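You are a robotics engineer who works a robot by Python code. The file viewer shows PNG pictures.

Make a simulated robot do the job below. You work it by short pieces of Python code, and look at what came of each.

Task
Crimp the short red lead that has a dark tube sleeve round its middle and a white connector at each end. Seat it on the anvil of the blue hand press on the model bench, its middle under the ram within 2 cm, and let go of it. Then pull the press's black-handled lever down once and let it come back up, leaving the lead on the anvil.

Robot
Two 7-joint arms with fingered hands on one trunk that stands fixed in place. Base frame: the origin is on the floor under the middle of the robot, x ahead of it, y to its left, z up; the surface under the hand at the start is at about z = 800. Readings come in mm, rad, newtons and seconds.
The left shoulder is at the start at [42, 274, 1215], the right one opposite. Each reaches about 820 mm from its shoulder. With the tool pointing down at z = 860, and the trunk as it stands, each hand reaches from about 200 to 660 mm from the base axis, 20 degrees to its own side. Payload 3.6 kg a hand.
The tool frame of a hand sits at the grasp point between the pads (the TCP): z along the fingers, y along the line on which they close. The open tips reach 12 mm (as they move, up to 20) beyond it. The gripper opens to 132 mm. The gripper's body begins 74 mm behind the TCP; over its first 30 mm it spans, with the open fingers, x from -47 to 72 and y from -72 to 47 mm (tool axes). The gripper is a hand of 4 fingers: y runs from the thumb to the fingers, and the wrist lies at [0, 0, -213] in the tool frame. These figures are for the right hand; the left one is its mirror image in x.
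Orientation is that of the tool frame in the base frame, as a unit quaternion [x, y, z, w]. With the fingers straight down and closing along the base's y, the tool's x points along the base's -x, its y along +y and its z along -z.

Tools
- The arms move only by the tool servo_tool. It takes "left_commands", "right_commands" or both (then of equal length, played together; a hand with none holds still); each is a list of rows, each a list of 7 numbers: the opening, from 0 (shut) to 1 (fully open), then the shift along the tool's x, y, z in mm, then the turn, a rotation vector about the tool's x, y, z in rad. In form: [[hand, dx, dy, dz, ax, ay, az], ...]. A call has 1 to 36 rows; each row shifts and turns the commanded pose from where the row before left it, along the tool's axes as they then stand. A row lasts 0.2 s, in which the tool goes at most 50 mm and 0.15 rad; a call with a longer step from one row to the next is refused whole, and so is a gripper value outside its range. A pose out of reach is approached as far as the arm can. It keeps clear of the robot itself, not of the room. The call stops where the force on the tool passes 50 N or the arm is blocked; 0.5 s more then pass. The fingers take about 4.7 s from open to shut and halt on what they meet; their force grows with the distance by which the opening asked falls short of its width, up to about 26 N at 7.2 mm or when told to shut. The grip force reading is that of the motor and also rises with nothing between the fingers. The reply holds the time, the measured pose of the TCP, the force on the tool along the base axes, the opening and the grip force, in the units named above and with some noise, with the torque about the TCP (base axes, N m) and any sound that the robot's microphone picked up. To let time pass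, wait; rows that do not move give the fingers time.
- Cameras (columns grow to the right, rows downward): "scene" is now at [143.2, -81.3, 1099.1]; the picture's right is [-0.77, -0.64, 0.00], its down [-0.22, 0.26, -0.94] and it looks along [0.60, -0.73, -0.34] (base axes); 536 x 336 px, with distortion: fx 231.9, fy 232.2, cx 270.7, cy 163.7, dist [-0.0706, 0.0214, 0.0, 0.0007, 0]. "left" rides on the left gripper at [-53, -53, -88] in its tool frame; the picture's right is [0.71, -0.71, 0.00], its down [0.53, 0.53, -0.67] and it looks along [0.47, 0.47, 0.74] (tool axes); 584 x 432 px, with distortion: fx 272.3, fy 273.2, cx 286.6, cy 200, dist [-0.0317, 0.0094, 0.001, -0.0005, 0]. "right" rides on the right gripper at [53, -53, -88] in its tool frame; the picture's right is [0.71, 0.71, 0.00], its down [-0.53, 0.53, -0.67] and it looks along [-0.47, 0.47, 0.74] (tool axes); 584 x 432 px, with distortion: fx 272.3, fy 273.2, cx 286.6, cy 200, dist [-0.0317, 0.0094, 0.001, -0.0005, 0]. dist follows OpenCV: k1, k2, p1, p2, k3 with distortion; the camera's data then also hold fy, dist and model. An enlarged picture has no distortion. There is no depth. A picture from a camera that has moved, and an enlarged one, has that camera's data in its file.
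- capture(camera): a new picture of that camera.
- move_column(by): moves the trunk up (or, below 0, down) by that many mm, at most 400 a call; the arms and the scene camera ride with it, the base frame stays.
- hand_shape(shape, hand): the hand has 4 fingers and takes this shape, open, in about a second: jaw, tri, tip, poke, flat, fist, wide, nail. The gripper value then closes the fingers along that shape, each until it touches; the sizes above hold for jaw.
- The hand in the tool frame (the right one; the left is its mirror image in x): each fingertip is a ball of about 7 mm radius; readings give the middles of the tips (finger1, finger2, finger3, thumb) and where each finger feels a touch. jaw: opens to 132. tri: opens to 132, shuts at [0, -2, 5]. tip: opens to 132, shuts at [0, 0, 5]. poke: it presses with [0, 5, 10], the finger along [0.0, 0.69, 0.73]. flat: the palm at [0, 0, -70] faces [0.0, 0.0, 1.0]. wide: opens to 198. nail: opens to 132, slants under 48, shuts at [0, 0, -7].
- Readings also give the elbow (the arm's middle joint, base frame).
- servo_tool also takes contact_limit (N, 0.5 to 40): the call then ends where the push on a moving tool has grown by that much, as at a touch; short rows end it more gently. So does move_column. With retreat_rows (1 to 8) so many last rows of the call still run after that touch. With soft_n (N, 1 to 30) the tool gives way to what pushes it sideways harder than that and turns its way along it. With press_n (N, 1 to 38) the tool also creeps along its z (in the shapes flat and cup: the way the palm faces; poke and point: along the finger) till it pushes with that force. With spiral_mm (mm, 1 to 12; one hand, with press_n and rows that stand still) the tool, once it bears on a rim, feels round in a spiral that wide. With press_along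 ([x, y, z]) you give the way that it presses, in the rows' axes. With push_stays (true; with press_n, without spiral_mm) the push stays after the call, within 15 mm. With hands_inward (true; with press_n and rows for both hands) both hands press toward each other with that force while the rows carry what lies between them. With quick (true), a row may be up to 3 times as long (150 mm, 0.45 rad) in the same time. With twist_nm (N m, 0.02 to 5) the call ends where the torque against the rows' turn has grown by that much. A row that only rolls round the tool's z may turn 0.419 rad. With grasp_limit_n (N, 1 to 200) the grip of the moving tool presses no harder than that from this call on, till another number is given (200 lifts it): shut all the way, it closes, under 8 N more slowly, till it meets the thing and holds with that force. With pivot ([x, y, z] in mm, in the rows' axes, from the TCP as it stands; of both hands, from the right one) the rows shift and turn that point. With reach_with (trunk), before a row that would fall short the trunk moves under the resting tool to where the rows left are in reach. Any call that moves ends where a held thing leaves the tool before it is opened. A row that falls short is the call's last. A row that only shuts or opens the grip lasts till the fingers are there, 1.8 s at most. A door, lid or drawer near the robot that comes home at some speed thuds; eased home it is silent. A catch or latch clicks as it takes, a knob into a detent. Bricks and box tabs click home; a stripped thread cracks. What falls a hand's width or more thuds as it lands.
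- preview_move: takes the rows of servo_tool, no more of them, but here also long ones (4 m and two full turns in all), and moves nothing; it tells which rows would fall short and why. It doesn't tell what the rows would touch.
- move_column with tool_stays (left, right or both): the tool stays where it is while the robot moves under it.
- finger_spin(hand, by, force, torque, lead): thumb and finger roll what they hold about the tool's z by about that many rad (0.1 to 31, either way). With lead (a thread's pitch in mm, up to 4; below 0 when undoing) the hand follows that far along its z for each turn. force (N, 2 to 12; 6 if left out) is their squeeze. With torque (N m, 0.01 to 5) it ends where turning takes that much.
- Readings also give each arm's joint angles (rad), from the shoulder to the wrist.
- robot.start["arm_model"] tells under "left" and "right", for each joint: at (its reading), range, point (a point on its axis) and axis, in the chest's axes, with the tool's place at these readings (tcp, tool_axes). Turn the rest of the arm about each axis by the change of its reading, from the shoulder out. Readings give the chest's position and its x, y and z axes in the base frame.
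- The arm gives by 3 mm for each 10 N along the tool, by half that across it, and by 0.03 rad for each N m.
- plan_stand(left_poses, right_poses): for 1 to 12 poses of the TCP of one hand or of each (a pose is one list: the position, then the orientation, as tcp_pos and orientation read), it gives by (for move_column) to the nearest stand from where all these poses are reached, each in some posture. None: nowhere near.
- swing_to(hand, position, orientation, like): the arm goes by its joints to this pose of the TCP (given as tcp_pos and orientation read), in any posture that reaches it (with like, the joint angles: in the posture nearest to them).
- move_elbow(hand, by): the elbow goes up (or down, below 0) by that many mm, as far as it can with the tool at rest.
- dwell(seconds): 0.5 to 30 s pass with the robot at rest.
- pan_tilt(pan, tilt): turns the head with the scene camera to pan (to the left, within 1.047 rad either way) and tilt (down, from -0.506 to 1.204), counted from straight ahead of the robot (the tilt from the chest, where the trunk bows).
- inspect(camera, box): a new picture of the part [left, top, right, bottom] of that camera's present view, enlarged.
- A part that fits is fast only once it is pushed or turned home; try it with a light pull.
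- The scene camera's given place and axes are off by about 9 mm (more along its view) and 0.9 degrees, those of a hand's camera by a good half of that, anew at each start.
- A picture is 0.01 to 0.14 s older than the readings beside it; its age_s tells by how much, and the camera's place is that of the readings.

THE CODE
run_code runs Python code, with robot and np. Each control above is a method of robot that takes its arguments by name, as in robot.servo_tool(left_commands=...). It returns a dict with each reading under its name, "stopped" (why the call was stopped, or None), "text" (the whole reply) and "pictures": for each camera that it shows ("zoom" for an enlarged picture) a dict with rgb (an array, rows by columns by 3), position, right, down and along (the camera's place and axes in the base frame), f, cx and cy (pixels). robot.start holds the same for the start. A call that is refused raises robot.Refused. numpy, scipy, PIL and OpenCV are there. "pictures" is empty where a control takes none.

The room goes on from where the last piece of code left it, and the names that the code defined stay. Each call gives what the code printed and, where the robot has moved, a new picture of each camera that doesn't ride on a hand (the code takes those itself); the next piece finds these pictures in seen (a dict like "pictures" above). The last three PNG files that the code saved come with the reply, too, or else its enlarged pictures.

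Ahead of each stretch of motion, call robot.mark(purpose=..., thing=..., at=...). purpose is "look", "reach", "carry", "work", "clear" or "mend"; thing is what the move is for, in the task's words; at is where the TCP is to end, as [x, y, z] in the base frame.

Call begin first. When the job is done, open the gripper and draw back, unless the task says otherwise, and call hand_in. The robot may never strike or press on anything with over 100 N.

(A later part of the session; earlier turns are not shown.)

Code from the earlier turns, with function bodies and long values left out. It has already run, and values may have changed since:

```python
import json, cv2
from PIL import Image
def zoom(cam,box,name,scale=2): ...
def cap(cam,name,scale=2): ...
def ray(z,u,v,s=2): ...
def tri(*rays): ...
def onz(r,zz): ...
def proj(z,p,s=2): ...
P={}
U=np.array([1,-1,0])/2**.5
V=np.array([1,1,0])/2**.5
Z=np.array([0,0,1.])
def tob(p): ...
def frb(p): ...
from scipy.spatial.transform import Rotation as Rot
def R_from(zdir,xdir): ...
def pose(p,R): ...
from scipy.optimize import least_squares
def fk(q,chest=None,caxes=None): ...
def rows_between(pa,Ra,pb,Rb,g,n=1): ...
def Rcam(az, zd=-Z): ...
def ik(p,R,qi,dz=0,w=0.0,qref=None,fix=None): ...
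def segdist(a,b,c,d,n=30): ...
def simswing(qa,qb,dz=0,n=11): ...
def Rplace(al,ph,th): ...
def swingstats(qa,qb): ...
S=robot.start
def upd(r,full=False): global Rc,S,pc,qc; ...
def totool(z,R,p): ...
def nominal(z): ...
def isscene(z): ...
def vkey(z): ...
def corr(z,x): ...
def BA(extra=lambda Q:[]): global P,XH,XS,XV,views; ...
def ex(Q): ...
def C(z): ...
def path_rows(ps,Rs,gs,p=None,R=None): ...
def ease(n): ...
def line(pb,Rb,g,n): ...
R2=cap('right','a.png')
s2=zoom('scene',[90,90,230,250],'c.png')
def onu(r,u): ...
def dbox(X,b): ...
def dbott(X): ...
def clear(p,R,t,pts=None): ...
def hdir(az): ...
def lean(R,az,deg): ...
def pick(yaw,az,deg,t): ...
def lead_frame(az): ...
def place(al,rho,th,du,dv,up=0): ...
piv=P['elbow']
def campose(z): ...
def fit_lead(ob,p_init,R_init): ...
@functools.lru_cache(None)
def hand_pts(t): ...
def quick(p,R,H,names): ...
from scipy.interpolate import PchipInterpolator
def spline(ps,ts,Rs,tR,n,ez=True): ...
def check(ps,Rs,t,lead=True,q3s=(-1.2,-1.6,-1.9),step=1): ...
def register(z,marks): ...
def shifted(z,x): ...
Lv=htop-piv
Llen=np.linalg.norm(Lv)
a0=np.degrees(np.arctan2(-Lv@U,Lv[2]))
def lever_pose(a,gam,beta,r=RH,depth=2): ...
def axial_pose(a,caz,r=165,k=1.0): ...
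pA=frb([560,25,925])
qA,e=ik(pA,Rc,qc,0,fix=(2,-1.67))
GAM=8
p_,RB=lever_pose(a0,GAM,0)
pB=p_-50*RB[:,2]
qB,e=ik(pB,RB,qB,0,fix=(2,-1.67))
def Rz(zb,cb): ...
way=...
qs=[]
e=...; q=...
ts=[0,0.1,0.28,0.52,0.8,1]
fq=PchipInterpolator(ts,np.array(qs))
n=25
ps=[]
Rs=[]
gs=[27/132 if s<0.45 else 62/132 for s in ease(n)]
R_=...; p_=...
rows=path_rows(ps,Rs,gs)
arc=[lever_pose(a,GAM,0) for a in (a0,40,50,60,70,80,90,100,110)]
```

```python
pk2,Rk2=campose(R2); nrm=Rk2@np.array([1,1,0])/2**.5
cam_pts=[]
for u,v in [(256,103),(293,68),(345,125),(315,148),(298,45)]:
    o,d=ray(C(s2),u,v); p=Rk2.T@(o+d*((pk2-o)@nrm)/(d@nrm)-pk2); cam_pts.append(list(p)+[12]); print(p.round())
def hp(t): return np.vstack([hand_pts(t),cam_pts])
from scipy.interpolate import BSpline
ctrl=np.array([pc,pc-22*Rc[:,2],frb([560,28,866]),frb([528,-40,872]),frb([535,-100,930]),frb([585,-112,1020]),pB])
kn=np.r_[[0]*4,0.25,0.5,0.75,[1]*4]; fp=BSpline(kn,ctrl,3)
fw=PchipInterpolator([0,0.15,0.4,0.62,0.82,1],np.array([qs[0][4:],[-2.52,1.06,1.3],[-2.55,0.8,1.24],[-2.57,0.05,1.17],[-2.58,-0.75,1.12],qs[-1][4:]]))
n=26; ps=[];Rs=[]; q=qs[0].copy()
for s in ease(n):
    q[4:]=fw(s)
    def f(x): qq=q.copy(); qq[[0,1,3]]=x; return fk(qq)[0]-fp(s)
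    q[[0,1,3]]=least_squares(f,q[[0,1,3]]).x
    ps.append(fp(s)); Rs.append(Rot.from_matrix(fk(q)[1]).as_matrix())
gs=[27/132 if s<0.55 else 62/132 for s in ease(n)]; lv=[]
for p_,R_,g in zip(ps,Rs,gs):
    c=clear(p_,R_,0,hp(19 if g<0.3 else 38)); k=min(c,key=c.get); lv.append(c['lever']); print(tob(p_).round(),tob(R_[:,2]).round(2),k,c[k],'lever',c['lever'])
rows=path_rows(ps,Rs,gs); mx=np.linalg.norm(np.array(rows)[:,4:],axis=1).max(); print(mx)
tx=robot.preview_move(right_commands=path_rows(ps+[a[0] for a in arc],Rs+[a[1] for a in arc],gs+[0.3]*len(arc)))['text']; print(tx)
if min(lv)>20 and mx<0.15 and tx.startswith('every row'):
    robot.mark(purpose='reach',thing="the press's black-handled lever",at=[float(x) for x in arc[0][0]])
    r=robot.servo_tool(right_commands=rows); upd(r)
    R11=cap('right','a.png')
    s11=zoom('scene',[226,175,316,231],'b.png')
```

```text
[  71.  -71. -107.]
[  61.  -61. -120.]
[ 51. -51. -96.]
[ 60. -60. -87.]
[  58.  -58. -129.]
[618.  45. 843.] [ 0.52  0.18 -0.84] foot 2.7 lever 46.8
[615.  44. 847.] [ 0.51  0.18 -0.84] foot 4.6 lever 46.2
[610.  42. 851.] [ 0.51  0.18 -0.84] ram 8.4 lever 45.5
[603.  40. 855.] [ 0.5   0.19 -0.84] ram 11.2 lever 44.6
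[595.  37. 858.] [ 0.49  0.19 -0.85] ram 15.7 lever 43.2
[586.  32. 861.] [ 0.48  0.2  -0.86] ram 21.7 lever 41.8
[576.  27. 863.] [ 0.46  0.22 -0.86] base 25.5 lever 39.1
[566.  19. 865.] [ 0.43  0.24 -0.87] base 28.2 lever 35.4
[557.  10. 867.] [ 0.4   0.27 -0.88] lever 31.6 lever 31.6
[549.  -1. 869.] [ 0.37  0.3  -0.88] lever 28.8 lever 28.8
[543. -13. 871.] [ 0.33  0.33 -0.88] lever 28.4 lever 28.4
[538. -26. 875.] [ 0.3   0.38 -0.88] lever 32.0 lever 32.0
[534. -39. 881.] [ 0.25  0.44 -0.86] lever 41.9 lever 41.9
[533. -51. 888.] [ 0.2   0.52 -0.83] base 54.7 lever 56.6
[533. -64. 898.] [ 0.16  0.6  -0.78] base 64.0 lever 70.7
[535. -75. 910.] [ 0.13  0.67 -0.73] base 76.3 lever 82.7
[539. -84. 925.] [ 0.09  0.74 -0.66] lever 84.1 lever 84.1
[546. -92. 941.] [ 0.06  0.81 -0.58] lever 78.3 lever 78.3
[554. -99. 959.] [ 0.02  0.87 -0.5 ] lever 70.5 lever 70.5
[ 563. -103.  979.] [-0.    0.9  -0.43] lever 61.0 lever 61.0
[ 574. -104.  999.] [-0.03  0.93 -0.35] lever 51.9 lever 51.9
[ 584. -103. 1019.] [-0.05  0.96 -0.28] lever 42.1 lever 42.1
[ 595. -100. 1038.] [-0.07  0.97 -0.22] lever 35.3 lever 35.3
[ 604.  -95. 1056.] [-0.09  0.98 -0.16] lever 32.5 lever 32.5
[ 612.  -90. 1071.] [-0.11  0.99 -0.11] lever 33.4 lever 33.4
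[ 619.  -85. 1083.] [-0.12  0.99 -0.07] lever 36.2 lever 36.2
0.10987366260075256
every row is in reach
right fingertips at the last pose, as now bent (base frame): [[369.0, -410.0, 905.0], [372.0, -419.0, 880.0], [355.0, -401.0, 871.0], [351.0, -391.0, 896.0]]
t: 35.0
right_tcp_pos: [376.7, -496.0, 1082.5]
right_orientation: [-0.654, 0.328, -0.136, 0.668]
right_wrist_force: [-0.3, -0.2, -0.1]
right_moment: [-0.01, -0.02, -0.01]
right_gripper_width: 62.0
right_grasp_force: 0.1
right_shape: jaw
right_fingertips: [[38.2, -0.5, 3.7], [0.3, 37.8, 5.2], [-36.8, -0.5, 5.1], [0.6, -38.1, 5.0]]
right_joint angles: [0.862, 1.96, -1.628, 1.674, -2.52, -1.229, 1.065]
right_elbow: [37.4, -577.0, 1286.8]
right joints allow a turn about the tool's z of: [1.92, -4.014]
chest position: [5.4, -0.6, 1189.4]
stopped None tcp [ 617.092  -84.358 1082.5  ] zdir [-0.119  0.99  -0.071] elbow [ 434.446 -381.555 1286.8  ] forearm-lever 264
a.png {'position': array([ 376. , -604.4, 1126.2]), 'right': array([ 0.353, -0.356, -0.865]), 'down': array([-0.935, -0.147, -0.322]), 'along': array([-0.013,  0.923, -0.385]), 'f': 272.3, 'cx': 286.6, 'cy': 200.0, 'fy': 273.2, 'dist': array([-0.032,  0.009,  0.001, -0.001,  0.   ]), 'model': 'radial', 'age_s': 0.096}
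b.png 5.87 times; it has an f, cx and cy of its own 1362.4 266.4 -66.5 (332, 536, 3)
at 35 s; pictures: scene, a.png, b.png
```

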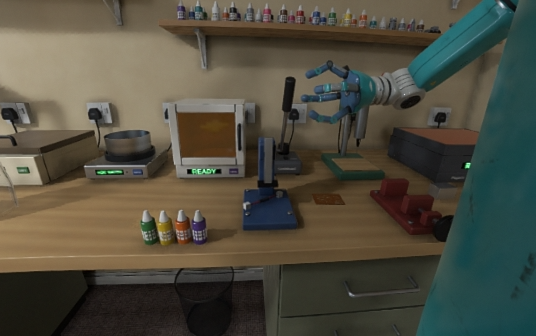

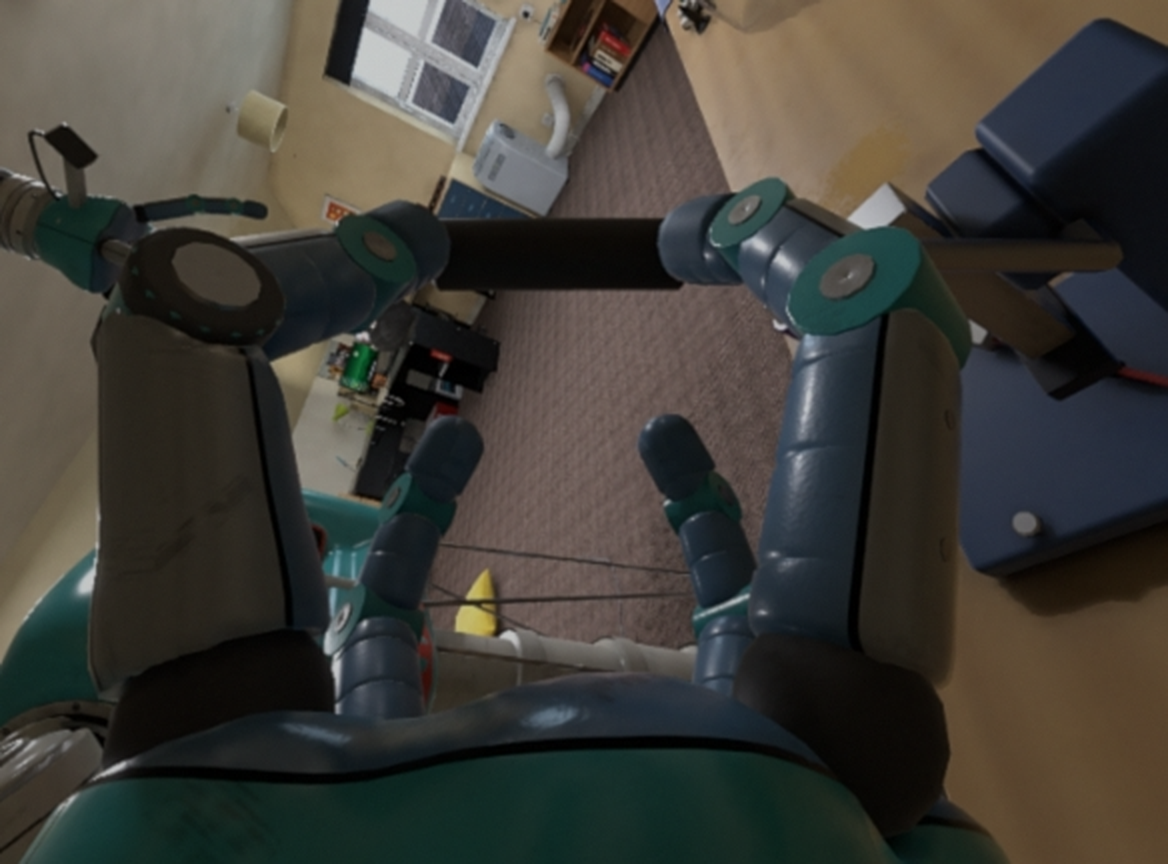

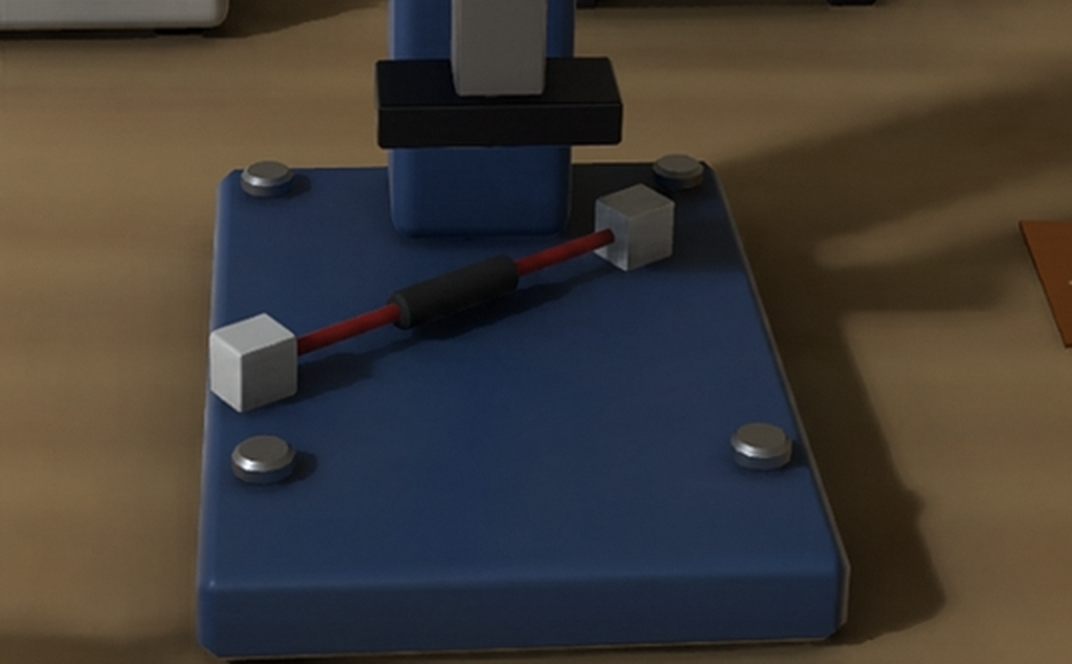

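```python
shs=register(s11,{'boltFR':(761,437),'boltFL':(263,450),'boltBR':(678,164),'boltBL':(267,171)})
A_=onz(ray(shifted(s11,shs),254,333),832.1); B_=onz(ray(shifted(s11,shs),635,200),832.1); print(tob(A_),tob(B_),tob((A_+B_)/2))
print([proj(C(R11),piv+Lv*s).round() for s in (0,122/192,158/192,1)], proj(C(R11),P['boltFR']))
pk,Rk=campose(R11); print(tob(pk),tob(pc))
pH,RHt=lever_pose(a0,GAM,0,r=157)
rows=line(pH,RHt,62/132,6)
rows[-1][0]=rows[-2][0]=52/132
rows.append([12/132,0,0,0,0,0,0])
r=robot.servo_tool(right_commands=rows,grasp_limit_n=200); upd(r)
R12=cap('right','a.png')
s12=zoom('scene',[250,50,400,144],'b.png')
```

```text
shift [ 0.899 -0.186 -0.442] res [-0.2  0.1 -0.   0.2  0.1 -0.4  0.3 -0. ]
[629.063  50.469 832.1  ] [683.903 -32.485 832.1  ] [656.483   8.992 832.1  ]
[array([1109.,  256.]), array([688., 256.]), array([561., 256.]), array([441., 257.])] [1027.084  522.742]
[ 618.036  -85.37  1082.382] [ 617.092  -84.358 1082.5  ]
t: 37.8
right_tcp_pos: [410.7, -457.7, 1078.6]
right_orientation: [-0.655, 0.328, -0.134, 0.667]
right_wrist_force: [4.1, 5.2, -0.1]
right_moment: [-0.03, 0.06, 0.08]
right_gripper_width: 30.7
right_grasp_force: 25.5
right_shape: jaw
right_fingertips: [[17.0, -0.3, 2.9], [-0.1, 17.0, 3.9], [-17.9, 0.2, 3.0], [0.1, -17.6, 3.0]]
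right_touch: [[14.1, 2.0, 1.7], [2.2, 15.4, 2.4], [-15.7, -1.9, 2.8], [-2.2, -14.7, 0.8]]
right_joint angles: [0.895, 1.899, -1.573, 1.742, -2.51, -1.075, 1.063]
right_elbow: [57.3, -581.4, 1275.9]
right joints allow a turn about the tool's z of: [1.92, -4.014]
chest position: [5.6, 0.9, 1188.8]
stopped None tcp [ 614.052  -33.234 1078.6  ] zdir [-0.122  0.99  -0.074] elbow [ 451.629 -370.595 1275.9  ] forearm-lever 213
a.png {'position': array([ 410.5, -564.5, 1123.3]), 'right': array([ 0.35 , -0.354, -0.867]), 'down': array([-0.936, -0.15 , -0.317]), 'along': array([-0.018,  0.923, -0.384]), 'f': 272.3, 'cx': 286.6, 'cy': 200.0, 'fy': 273.2, 'dist': array([-0.032,  0.009,  0.001, -0.001,  0.   ]), 'model': 'radial', 'age_s': 0.093}
b.png 3.39 times; it has an f, cx and cy of its own 786.9 76.9 398.5 (332, 536, 3)
at 38 s; pictures: scene, a.png, b.png
```

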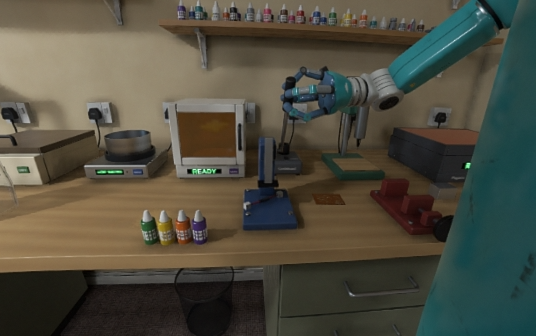

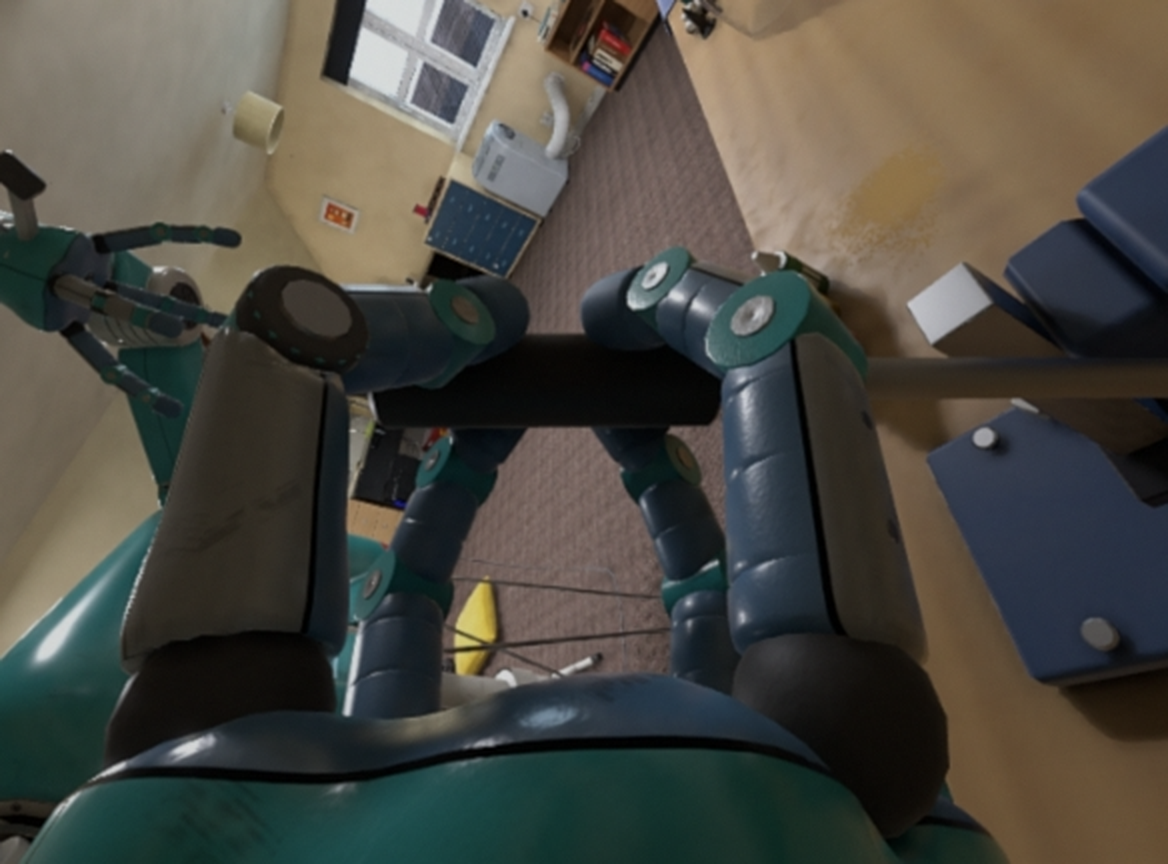

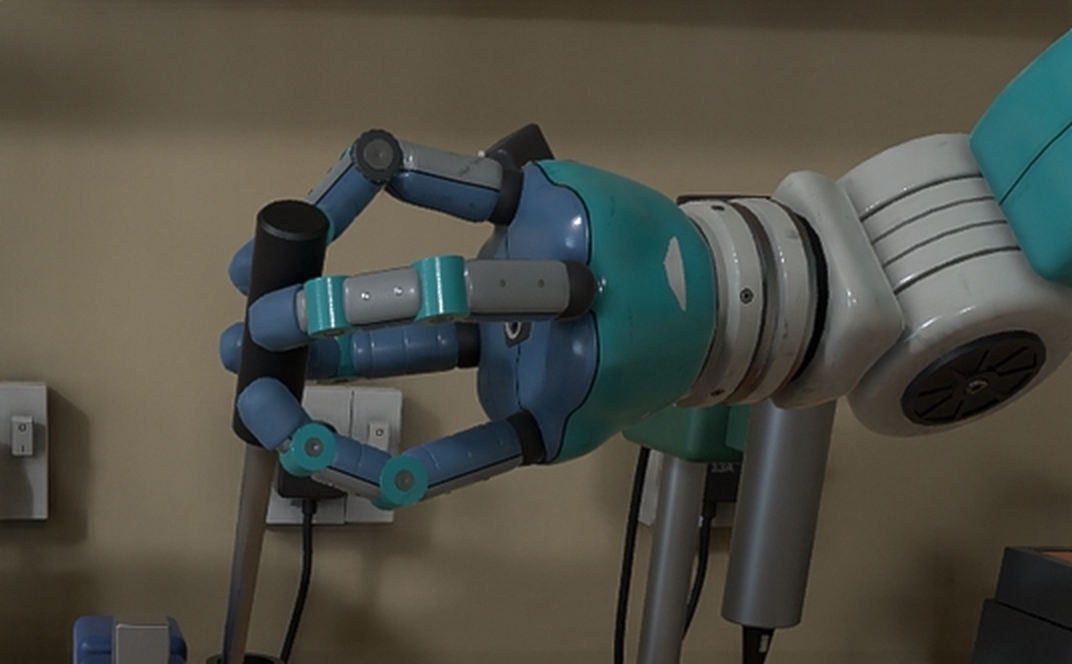

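```python
pH0,RH0=pc.copy(),Rc.copy(); GH=12/132
pH0=pH+ (pc-pH)@V*V     # nominal grip point on the arc
def arcpose(d):
    Q=Rot.from_rotvec(-V*np.radians(d)).as_matrix(); return piv+Q@(pH0-piv),Q@RH0
def arc_rows(d0,ds):
    pr=[arcpose(d) for d in ds]; return path_rows([a[0] for a in pr],[a[1] for a in pr],[GH]*len(ds),*arcpose(d0))
def lever_state():
    w=pc-piv; a=np.degrees(np.arctan2(-w@U,w[2])); a_=np.radians(a); e=-U*np.sin(a_)+Z*np.cos(a_); m=-U*np.cos(a_)-Z*np.sin(a_); F=np.array(S['right_wrist_force'])
    print('angle',round(a,1),'turned',np.degrees(-Rot.from_matrix(Rc@RH0.T).as_rotvec()@V).round(1),'radius',round(np.hypot(w@U,w[2]),1),'F against',round(-F@m,1),'radial',round(F@e,1),'side',round(F@V,1))
robot.mark(purpose='work',thing="the press's black-handled lever",at=[float(x) for x in arcpose(70)[0]])
rows=arc_rows(0,35*ease(9)); rows[0][3]+=1.0
r=robot.servo_tool(right_commands=rows); upd(r); lever_state()
s13=zoom('scene',[226,175,316,231],'a.png')
s13b=zoom('scene',[210,90,400,230],'b.png')
```

```text
t: 40.2
right_tcp_pos: [375.6, -405.6, 1013.4]
right_orientation: [0.735, -0.143, 0.337, -0.572]
right_wrist_force: [20.1, 14.3, 2.2]
right_moment: [0.07, 0.13, 0.06]
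right_gripper_width: 24.0
right_grasp_force: 25.9
right_shape: jaw
right_fingertips: [[7.2, 0.3, -0.5], [-0.1, 7.5, 0.8], [-8.0, 1.2, -0.3], [0.3, -9.9, 0.1]]
right_touch: [[9.5, 2.0, -5.5], [1.5, 8.5, -3.6], [-8.4, -0.6, -4.0], [-2.3, -12.8, -6.8]]
right_joint angles: [0.782, 1.885, -1.642, 1.988, -2.332, -0.923, 0.082]
right_elbow: [55.4, -586.3, 1269.3]
right joints allow a turn about the tool's z of: [2.793, -2.967]
chest position: [7.8, 1.3, 1188.7]
stopped None tcp [ 552.392  -21.213 1013.4  ] zdir [-0.06   0.991 -0.12 ] elbow [ 453.75  -375.403 1269.3  ] forearm-lever 208
angle 63.1 turned 34.7 radius 156.3 F against 3.8 radial -2.7 side 24.3
a.png 5.87 times; it has an f, cx and cy of its own 1362.4 266.4 -66.5 (332, 536, 3)
b.png 2.31 times; it has an f, cx and cy of its own 536.6 185.6 174.7 (332, 536, 3)
at 40 s; pictures: scene, a.png, b.png
```

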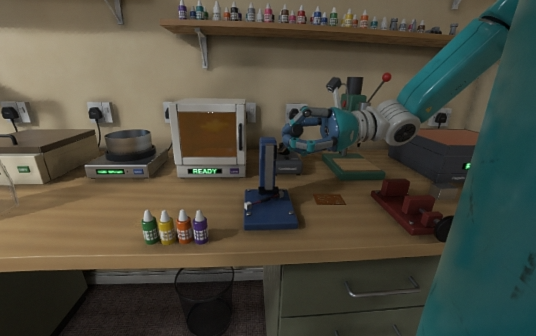

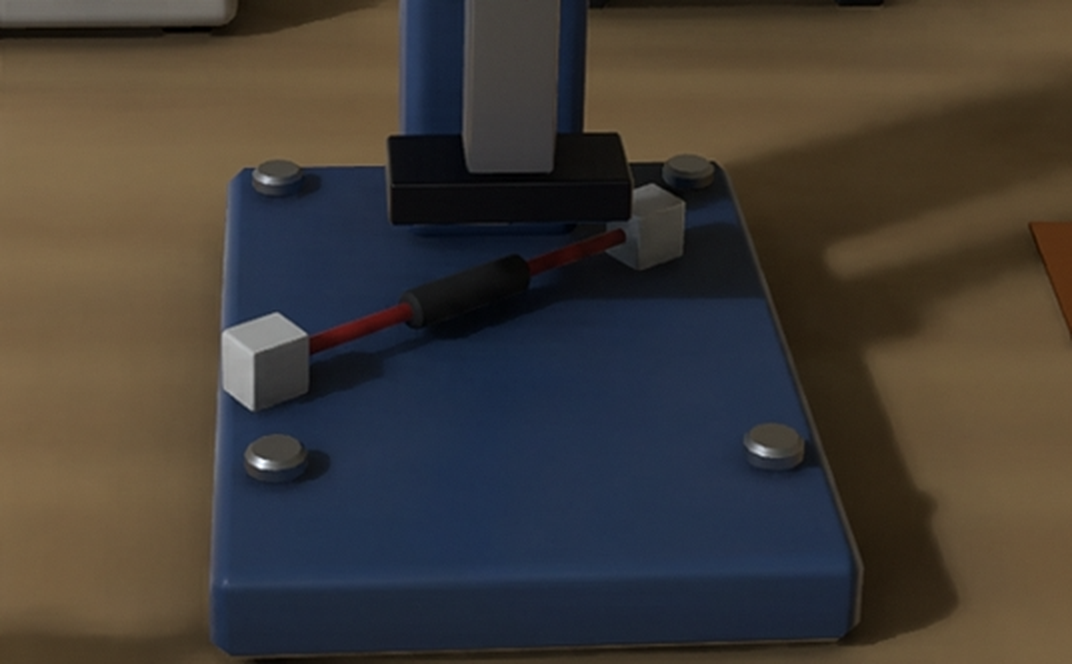

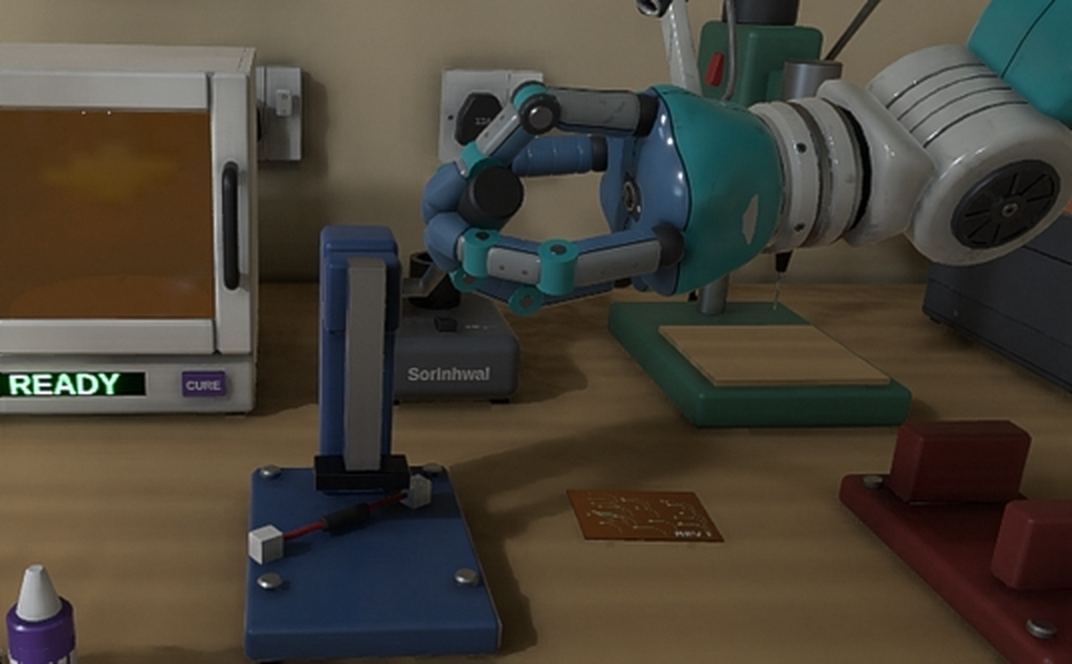

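```python
def foot_z(z,marks,uv):
    s_=register(z,marks); return onu(ray(shifted(z,s_),*uv),646.6)
print(foot_z(s11,{'boltFR':(761,437),'boltFL':(263,450),'boltBR':(678,164),'boltBL':(267,171)},(500,146)))
print(foot_z(s13,{'boltFR':(774,437),'boltFL':(276,448),'boltBR':(688,165),'boltBL':(277,170)},(510,223)))
ss=ease(8); rows=arc_rows(35,35+27*ss)
vt=RH0.T@V
for row,d in zip(rows,(3,3,2.5,1.5)): row[1:4]=list(map(float,np.array(row[1:4])+d*vt))
r=robot.servo_tool(right_commands=rows); upd(r); lever_state()
s14=zoom('scene',[226,175,316,231],'a.png')
s14b=zoom('scene',[210,90,400,230],'b.png')
```

```text
shift [ 0.899 -0.186 -0.442] res [-0.2  0.1 -0.   0.2  0.1 -0.4  0.3 -0. ]
[646.6     0.591 863.827]
shift [ 0.075 -0.154  0.116] res [-0.9  0.3 -0.1  0.9  0.3 -1.3  0.9 -0.2]
[646.6     0.733 846.265]
t: 42.2
right_tcp_pos: [365.3, -392.3, 942.4]
right_orientation: [0.752, 0.01, 0.475, -0.457]
right_wrist_force: [6.7, 6.9, 5.3]
right_moment: [0.02, 0.09, 0.0]
right_gripper_width: 20.1
right_grasp_force: 26.2
right_shape: jaw
right_fingertips: [[4.0, -0.4, -1.2], [-1.0, 6.8, 0.0], [-5.5, 0.4, -0.9], [0.1, -8.1, -0.1]]
right_touch: [-, -, [-4.4, -0.2, -1.2], [-1.4, -7.3, -5.3]]
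right_joint angles: [0.646, 1.719, -1.658, 1.953, -2.164, -0.918, -0.672]
right_elbow: [80.8, -592.1, 1221.1]
right joints allow a turn about the tool's z of: [3.665, -2.269]
chest position: [4.8, 1.2, 1189.0]
stopped None tcp [535.704 -19.092 942.4  ] zdir [ 0.006  0.991 -0.131] elbow [ 475.812 -361.544 1221.1  ] forearm-lever 232
angle 90.1 turned 61.8 radius 156.1 F against 5.3 radial 0.1 side 9.6
a.png 5.87 times; it has an f, cx and cy of its own 1362.4 266.4 -66.5 (332, 536, 3)
b.png 2.31 times; it has an f, cx and cy of its own 536.6 185.6 174.7 (332, 536, 3)
at 42 s; pictures: scene, a.png, b.png
```

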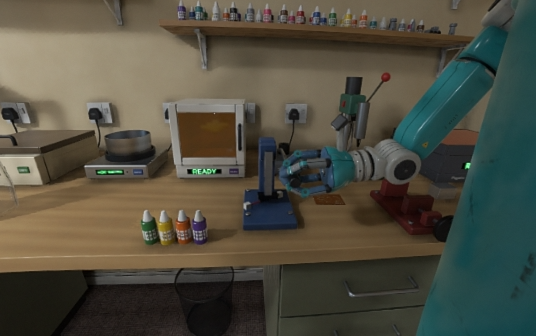

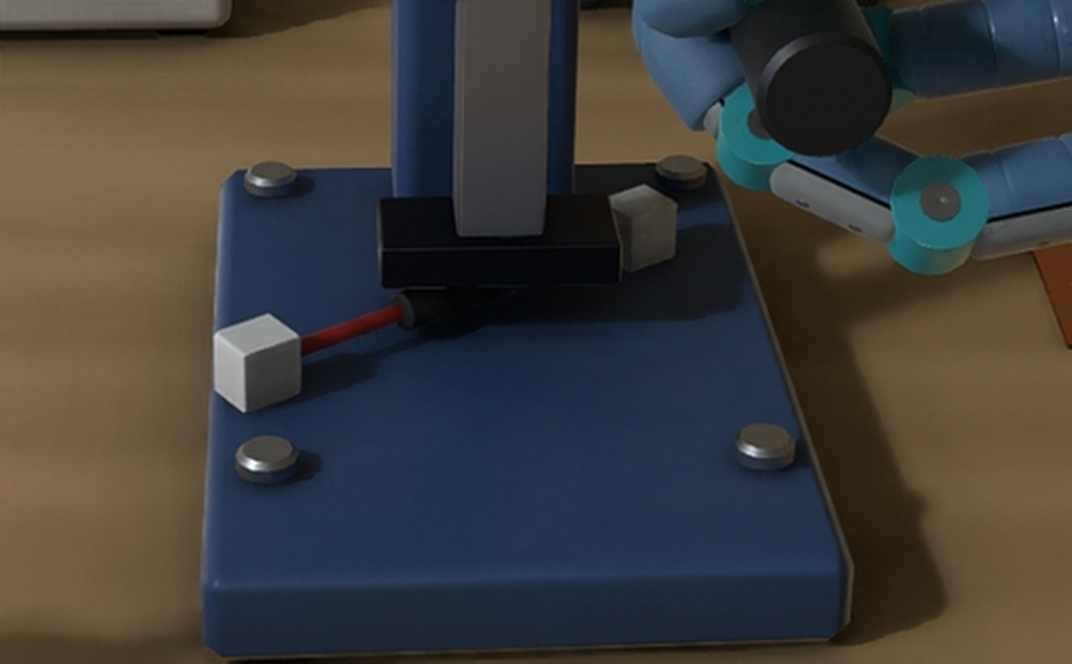

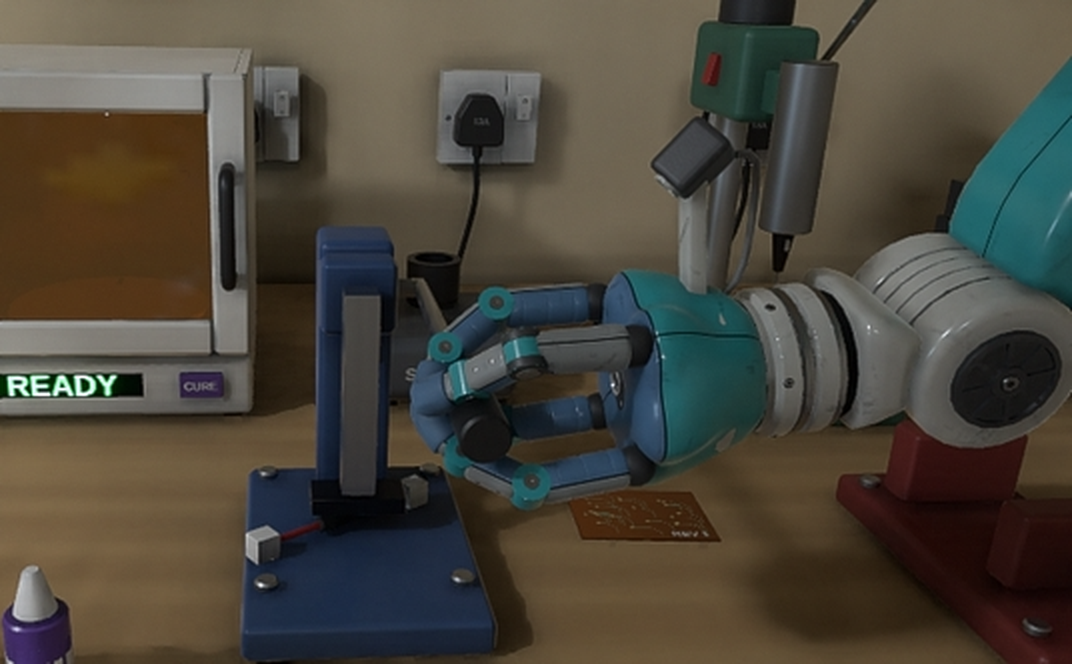

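```python
print(foot_z(s14,{'boltFR':(765,437),'boltFL':(267,450),'boltBR':(681,166),'boltBL':(271,172)},(502,285)))
rows=arc_rows(62,62+np.cumsum([1.6,1.6,1.4,1.2]+[1.0]*14))
r=robot.servo_tool(right_commands=rows,contact_limit=12); upd(r); lever_state()
s15=zoom('scene',[226,175,316,231],'a.png')
R15=cap('right','b.png')
```

```text
shift [ 0.273 -0.245 -0.035] res [-0.7  0.8  0.5  0.3  0.1 -1.2  0.1 -0.3]
[646.6     0.431 832.245]
t: 43.9
right_tcp_pos: [366.4, -390.8, 932.5]
right_orientation: [0.748, 0.042, 0.502, -0.431]
right_wrist_force: [1.4, 4.5, 5.2]
right_moment: [0.06, 0.19, 0.0]
right_gripper_width: 19.1
right_grasp_force: 25.7
right_shape: jaw
right_fingertips: [[4.0, -0.4, -1.2], [-1.0, 6.8, 0.0], [-5.5, 0.4, -0.9], [0.0, -7.5, 0.2]]
right_touch: [-, [4.2, 20.2, -12.1], -, [-3.8, -17.2, -15.2]]
right_joint angles: [0.618, 1.686, -1.644, 1.93, -2.142, -0.927, -0.799]
right_elbow: [85.1, -591.1, 1213.7]
right joints allow a turn about the tool's z of: [3.84, -2.269]
chest position: [5.2, 1.5, 1188.6]
heard: thud
stopped in row 6 (right hand): the force on the tool changed by as much as was asked; the commanded pose now lies on the row's line, as far along as the tool got
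stopped stopped in row 6 (right hand): the force on the tool changed by as much as was asked; the commanded pose now lies on the row's line, as far along as the tool got tcp [535.421 -17.253 932.5  ] zdir [ 0.02   0.992 -0.124] elbow [ 478.146 -357.796 1213.7  ] forearm-lever 235
angle 93.8 turned 67.5 radius 156.7 F against 5.3 radial 1.8 side 4.2
a.png 5.87 times; it has an f, cx and cy of its own 1362.4 266.4 -66.5 (332, 536, 3)
b.png {'position': array([ 303.7, -437. , 1018. ]), 'right': array([ 0.699, -0.704,  0.13 ]), 'down': array([-0.477, -0.593, -0.648]), 'along': array([ 0.533,  0.391, -0.75 ]), 'f': 272.3, 'cx': 286.6, 'cy': 200.0, 'fy': 273.2, 'dist': array([-0.032,  0.009,  0.001, -0.001,  0.   ]), 'model': 'radial', 'age_s': 0.091}
at 44 s; pictures: scene, a.png, b.png
```

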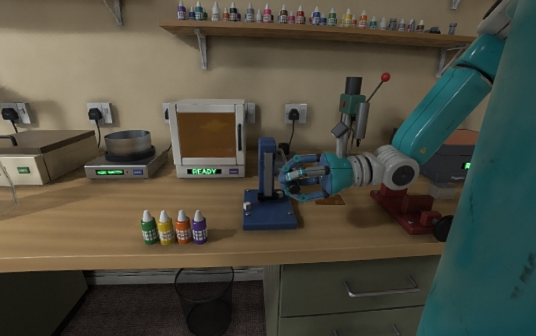

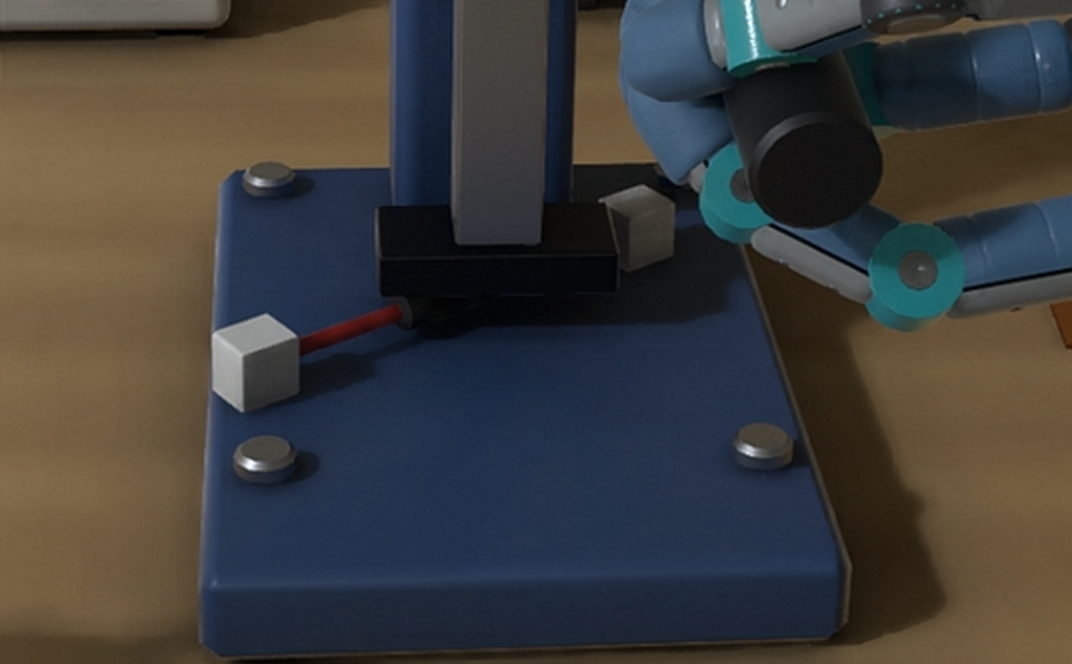

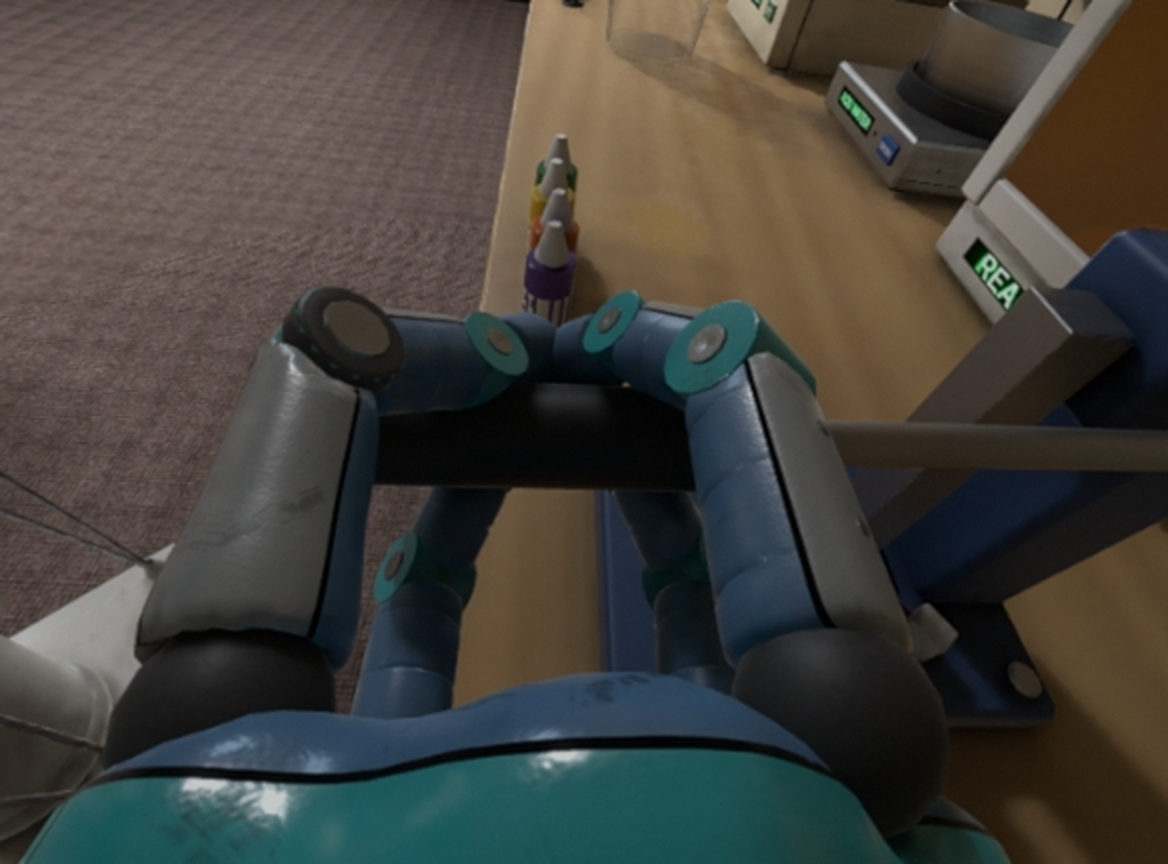

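```python
print(foot_z(s15,{'boltFR':(763,437),'boltFL':(265,450),'boltBL':(269,172)},(499,293)))
dd=np.abs(cv2.GaussianBlur(seen['scene']['rgb'],(5,5),0).astype(int)-cv2.GaussianBlur(robot.start['pictures']['scene']['rgb'],(5,5),0).astype(int)).max(2)
Image.fromarray(np.clip(dd*4,0,255).astype('uint8')).resize((1072,672)).save('c.png')
rows=arc_rows(67,[67.5,68,68.4,68.8,68.8,68.8])
for row in rows[-2:]: row[1:]=[0.0]*6
r=robot.servo_tool(right_commands=rows); upd(r); lever_state()
s16=zoom('scene',[226,175,316,231],'a.png')
```

```text
shift [ 1.214 -0.122 -0.634] res [-0.3  0.3  0.2  0.2  0.1 -0.6]
[646.6     0.641 830.276]
t: 45.3
right_tcp_pos: [367.5, -389.9, 930.3]
right_orientation: [0.747, 0.052, 0.512, -0.422]
right_wrist_force: [0.2, 3.2, 12.2]
right_mean force: [-0.28, 2.85, 12.68]
right_moment: [0.0, 0.31, -0.07]
right_gripper_width: 18.5
right_grasp_force: 25.0
right_shape: jaw
right_fingertips: [[4.0, -0.4, -1.2], [0.0, 5.8, 0.3], [-5.5, 0.4, -0.9], [-0.1, -8.2, 0.4]]
right_touch: [-, [5.0, 21.4, -12.9], -, [-3.4, -16.5, -16.4]]
right_joint angles: [0.611, 1.677, -1.639, 1.929, -2.128, -0.927, -0.845]
right_elbow: [84.5, -589.0, 1212.0]
right joints allow a turn about the tool's z of: [3.84, -2.269]
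chest position: [4.7, 1.7, 1188.7]
stopped None tcp [535.563 -15.839 930.3  ] zdir [ 0.026  0.992 -0.12 ] elbow [ 476.236 -356.735 1212.   ] forearm-lever 235
angle 94.6 turned 69.4 radius 156.7 F against 12.3 radial 1.1 side 2.4
a.png 5.87 times; it has an f, cx and cy of its own 1362.4 266.4 -66.5 (332, 536, 3)
at 45 s; pictures: scene, c.png, a.png
```

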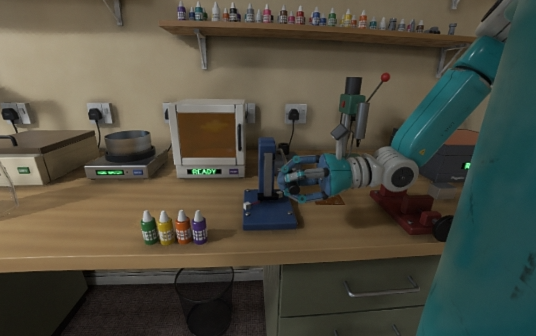

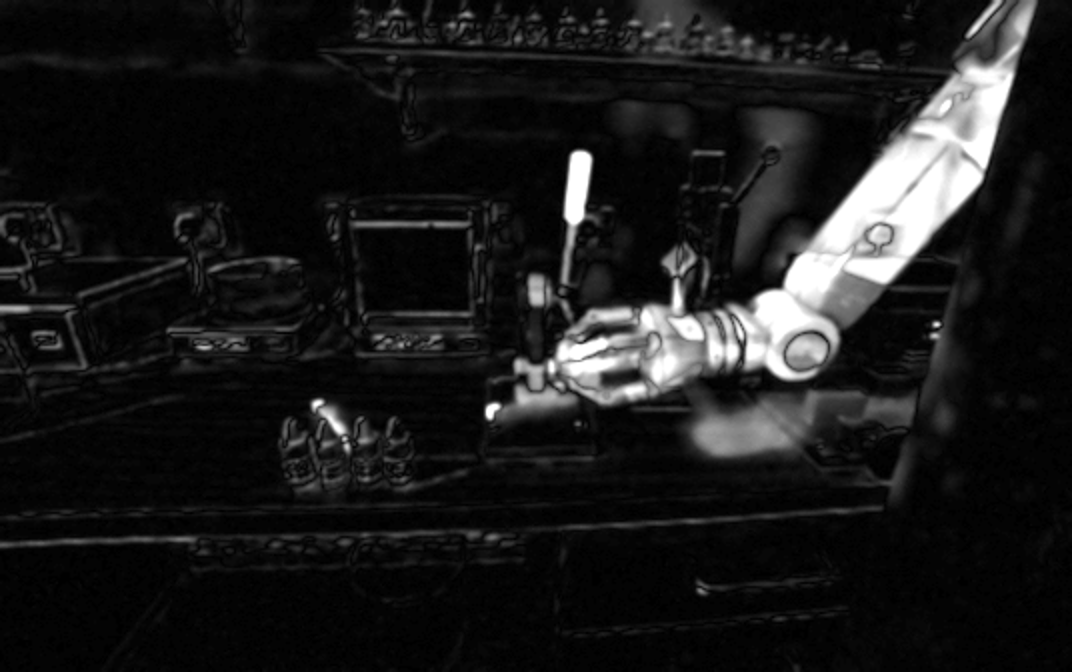

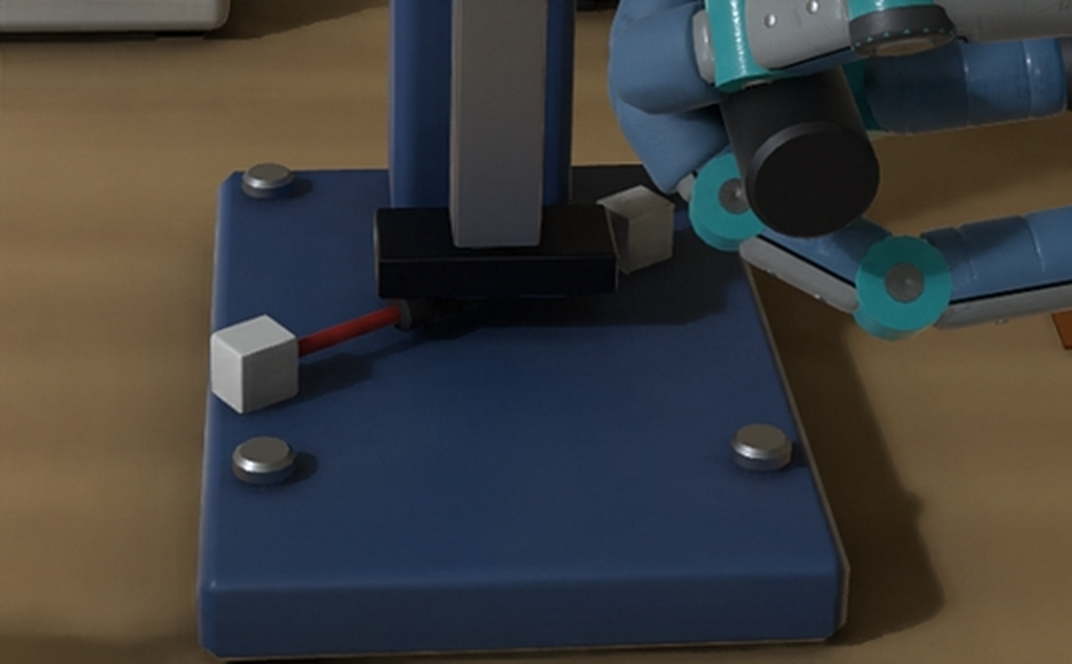

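```python
s_=register(s16,{'boltFR':(762,438),'boltFL':(264,451),'boltBL':(268,173)})
o,d=ray(shifted(s16,s_),813,186); w=o-piv; b=w@d; t_=-b-np.sqrt(b*b-(w@w-Llen**2)); he=o+t_*d
alev=np.degrees(np.arctan2(-(he-piv)@U,(he-piv)[2])); print(tob(he),alev)
pH0,RH0=pc.copy(),Rc.copy()
back=-(alev-a0)-0.6   # about 1.3 deg of the present command is elastic give
print(back)
r=robot.servo_tool(right_commands=arc_rows(0,[0.8,1.6])); upd(r); lever_state()
rows=arc_rows(1.6,1.6+(back-1.6)*ease(16))
robot.mark(purpose='work',thing="the press's black-handled lever",at=[float(x) for x in arcpose(back)[0]])
r=robot.servo_tool(right_commands=rows); upd(r); lever_state()
s17=zoom('scene',[226,175,316,231],'a.png')
s17b=zoom('scene',[250,50,400,144],'b.png')
```

```text
shift [ 1.64  -0.233 -0.906] res [-0.2  0.2  0.1  0.2  0.2 -0.5]
[500.573 -33.483 926.933] 94.74170501220917
-65.3309901459271
t: 46.2
right_tcp_pos: [368.1, -391.4, 930.1]
right_orientation: [0.745, 0.059, 0.518, -0.416]
right_wrist_force: [0.5, 3.9, 19.2]
right_moment: [0.04, 0.44, -0.09]
right_gripper_width: 17.8
right_grasp_force: 20.4
right_shape: jaw
right_fingertips: [[4.0, -0.4, -1.2], [0.0, 5.8, 0.3], [-4.6, 0.1, 0.0], [0.3, -7.9, 0.7]]
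right_touch: [-, -, -, [-3.0, -19.6, -15.7]]
right_joint angles: [0.606, 1.67, -1.635, 1.92, -2.128, -0.932, -0.867]
right_elbow: [85.5, -592.8, 1207.0]
right joints allow a turn about the tool's z of: [3.84, -2.094]
chest position: [4.2, 1.8, 1187.7]
stopped None tcp [537.048 -16.476 930.1  ] zdir [ 0.03   0.993 -0.117] elbow [ 479.631 -358.715 1207.   ] forearm-lever 236
angle 94.7 turned 1.3 radius 155.3 F against 19.3 radial 0.8 side 3.1
t: 49.7
right_tcp_pos: [421.7, -449.3, 1073.7]
right_orientation: [0.666, -0.312, 0.166, -0.657]
right_wrist_force: [-0.5, 0.4, 0.7]
right_moment: [-0.02, -0.02, -0.04]
right_gripper_width: 11.3
right_grasp_force: 0.1
right_shape: jaw
right_fingertips: [[11.6, -0.5, 5.2], [-0.3, 13.2, 5.5], [-12.0, -0.1, 5.3], [-0.4, -12.8, 5.4]]
right_joint angles: [0.838, 1.874, -1.496, 1.758, -2.489, -1.009, 0.972]
right_elbow: [60.4, -583.6, 1273.4]
right joints allow a turn about the tool's z of: [1.92, -3.84]
chest position: [4.4, -1.0, 1188.6]
stopped in row 16 (right hand): the held thing left the tool; the commanded pose is now the measured one
stopped stopped in row 16 (right hand): the held thing left the tool; the commanded pose is now the measured one tcp [ 615.89   -19.516 1073.7  ] zdir [-0.099  0.992 -0.082] elbow [ 455.377 -369.958 1273.4  ] forearm-lever 199
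angle 30.1 turned -65.1 radius 151.3 F against -0.2 radial 0.9 side -0.1
a.png 5.87 times; it has an f, cx and cy of its own 1362.4 266.4 -66.5 (332, 536, 3)
b.png 3.39 times; it has an f, cx and cy of its own 786.9 76.9 398.5 (332, 536, 3)
at 50 s; pictures: scene, a.png, b.png
```

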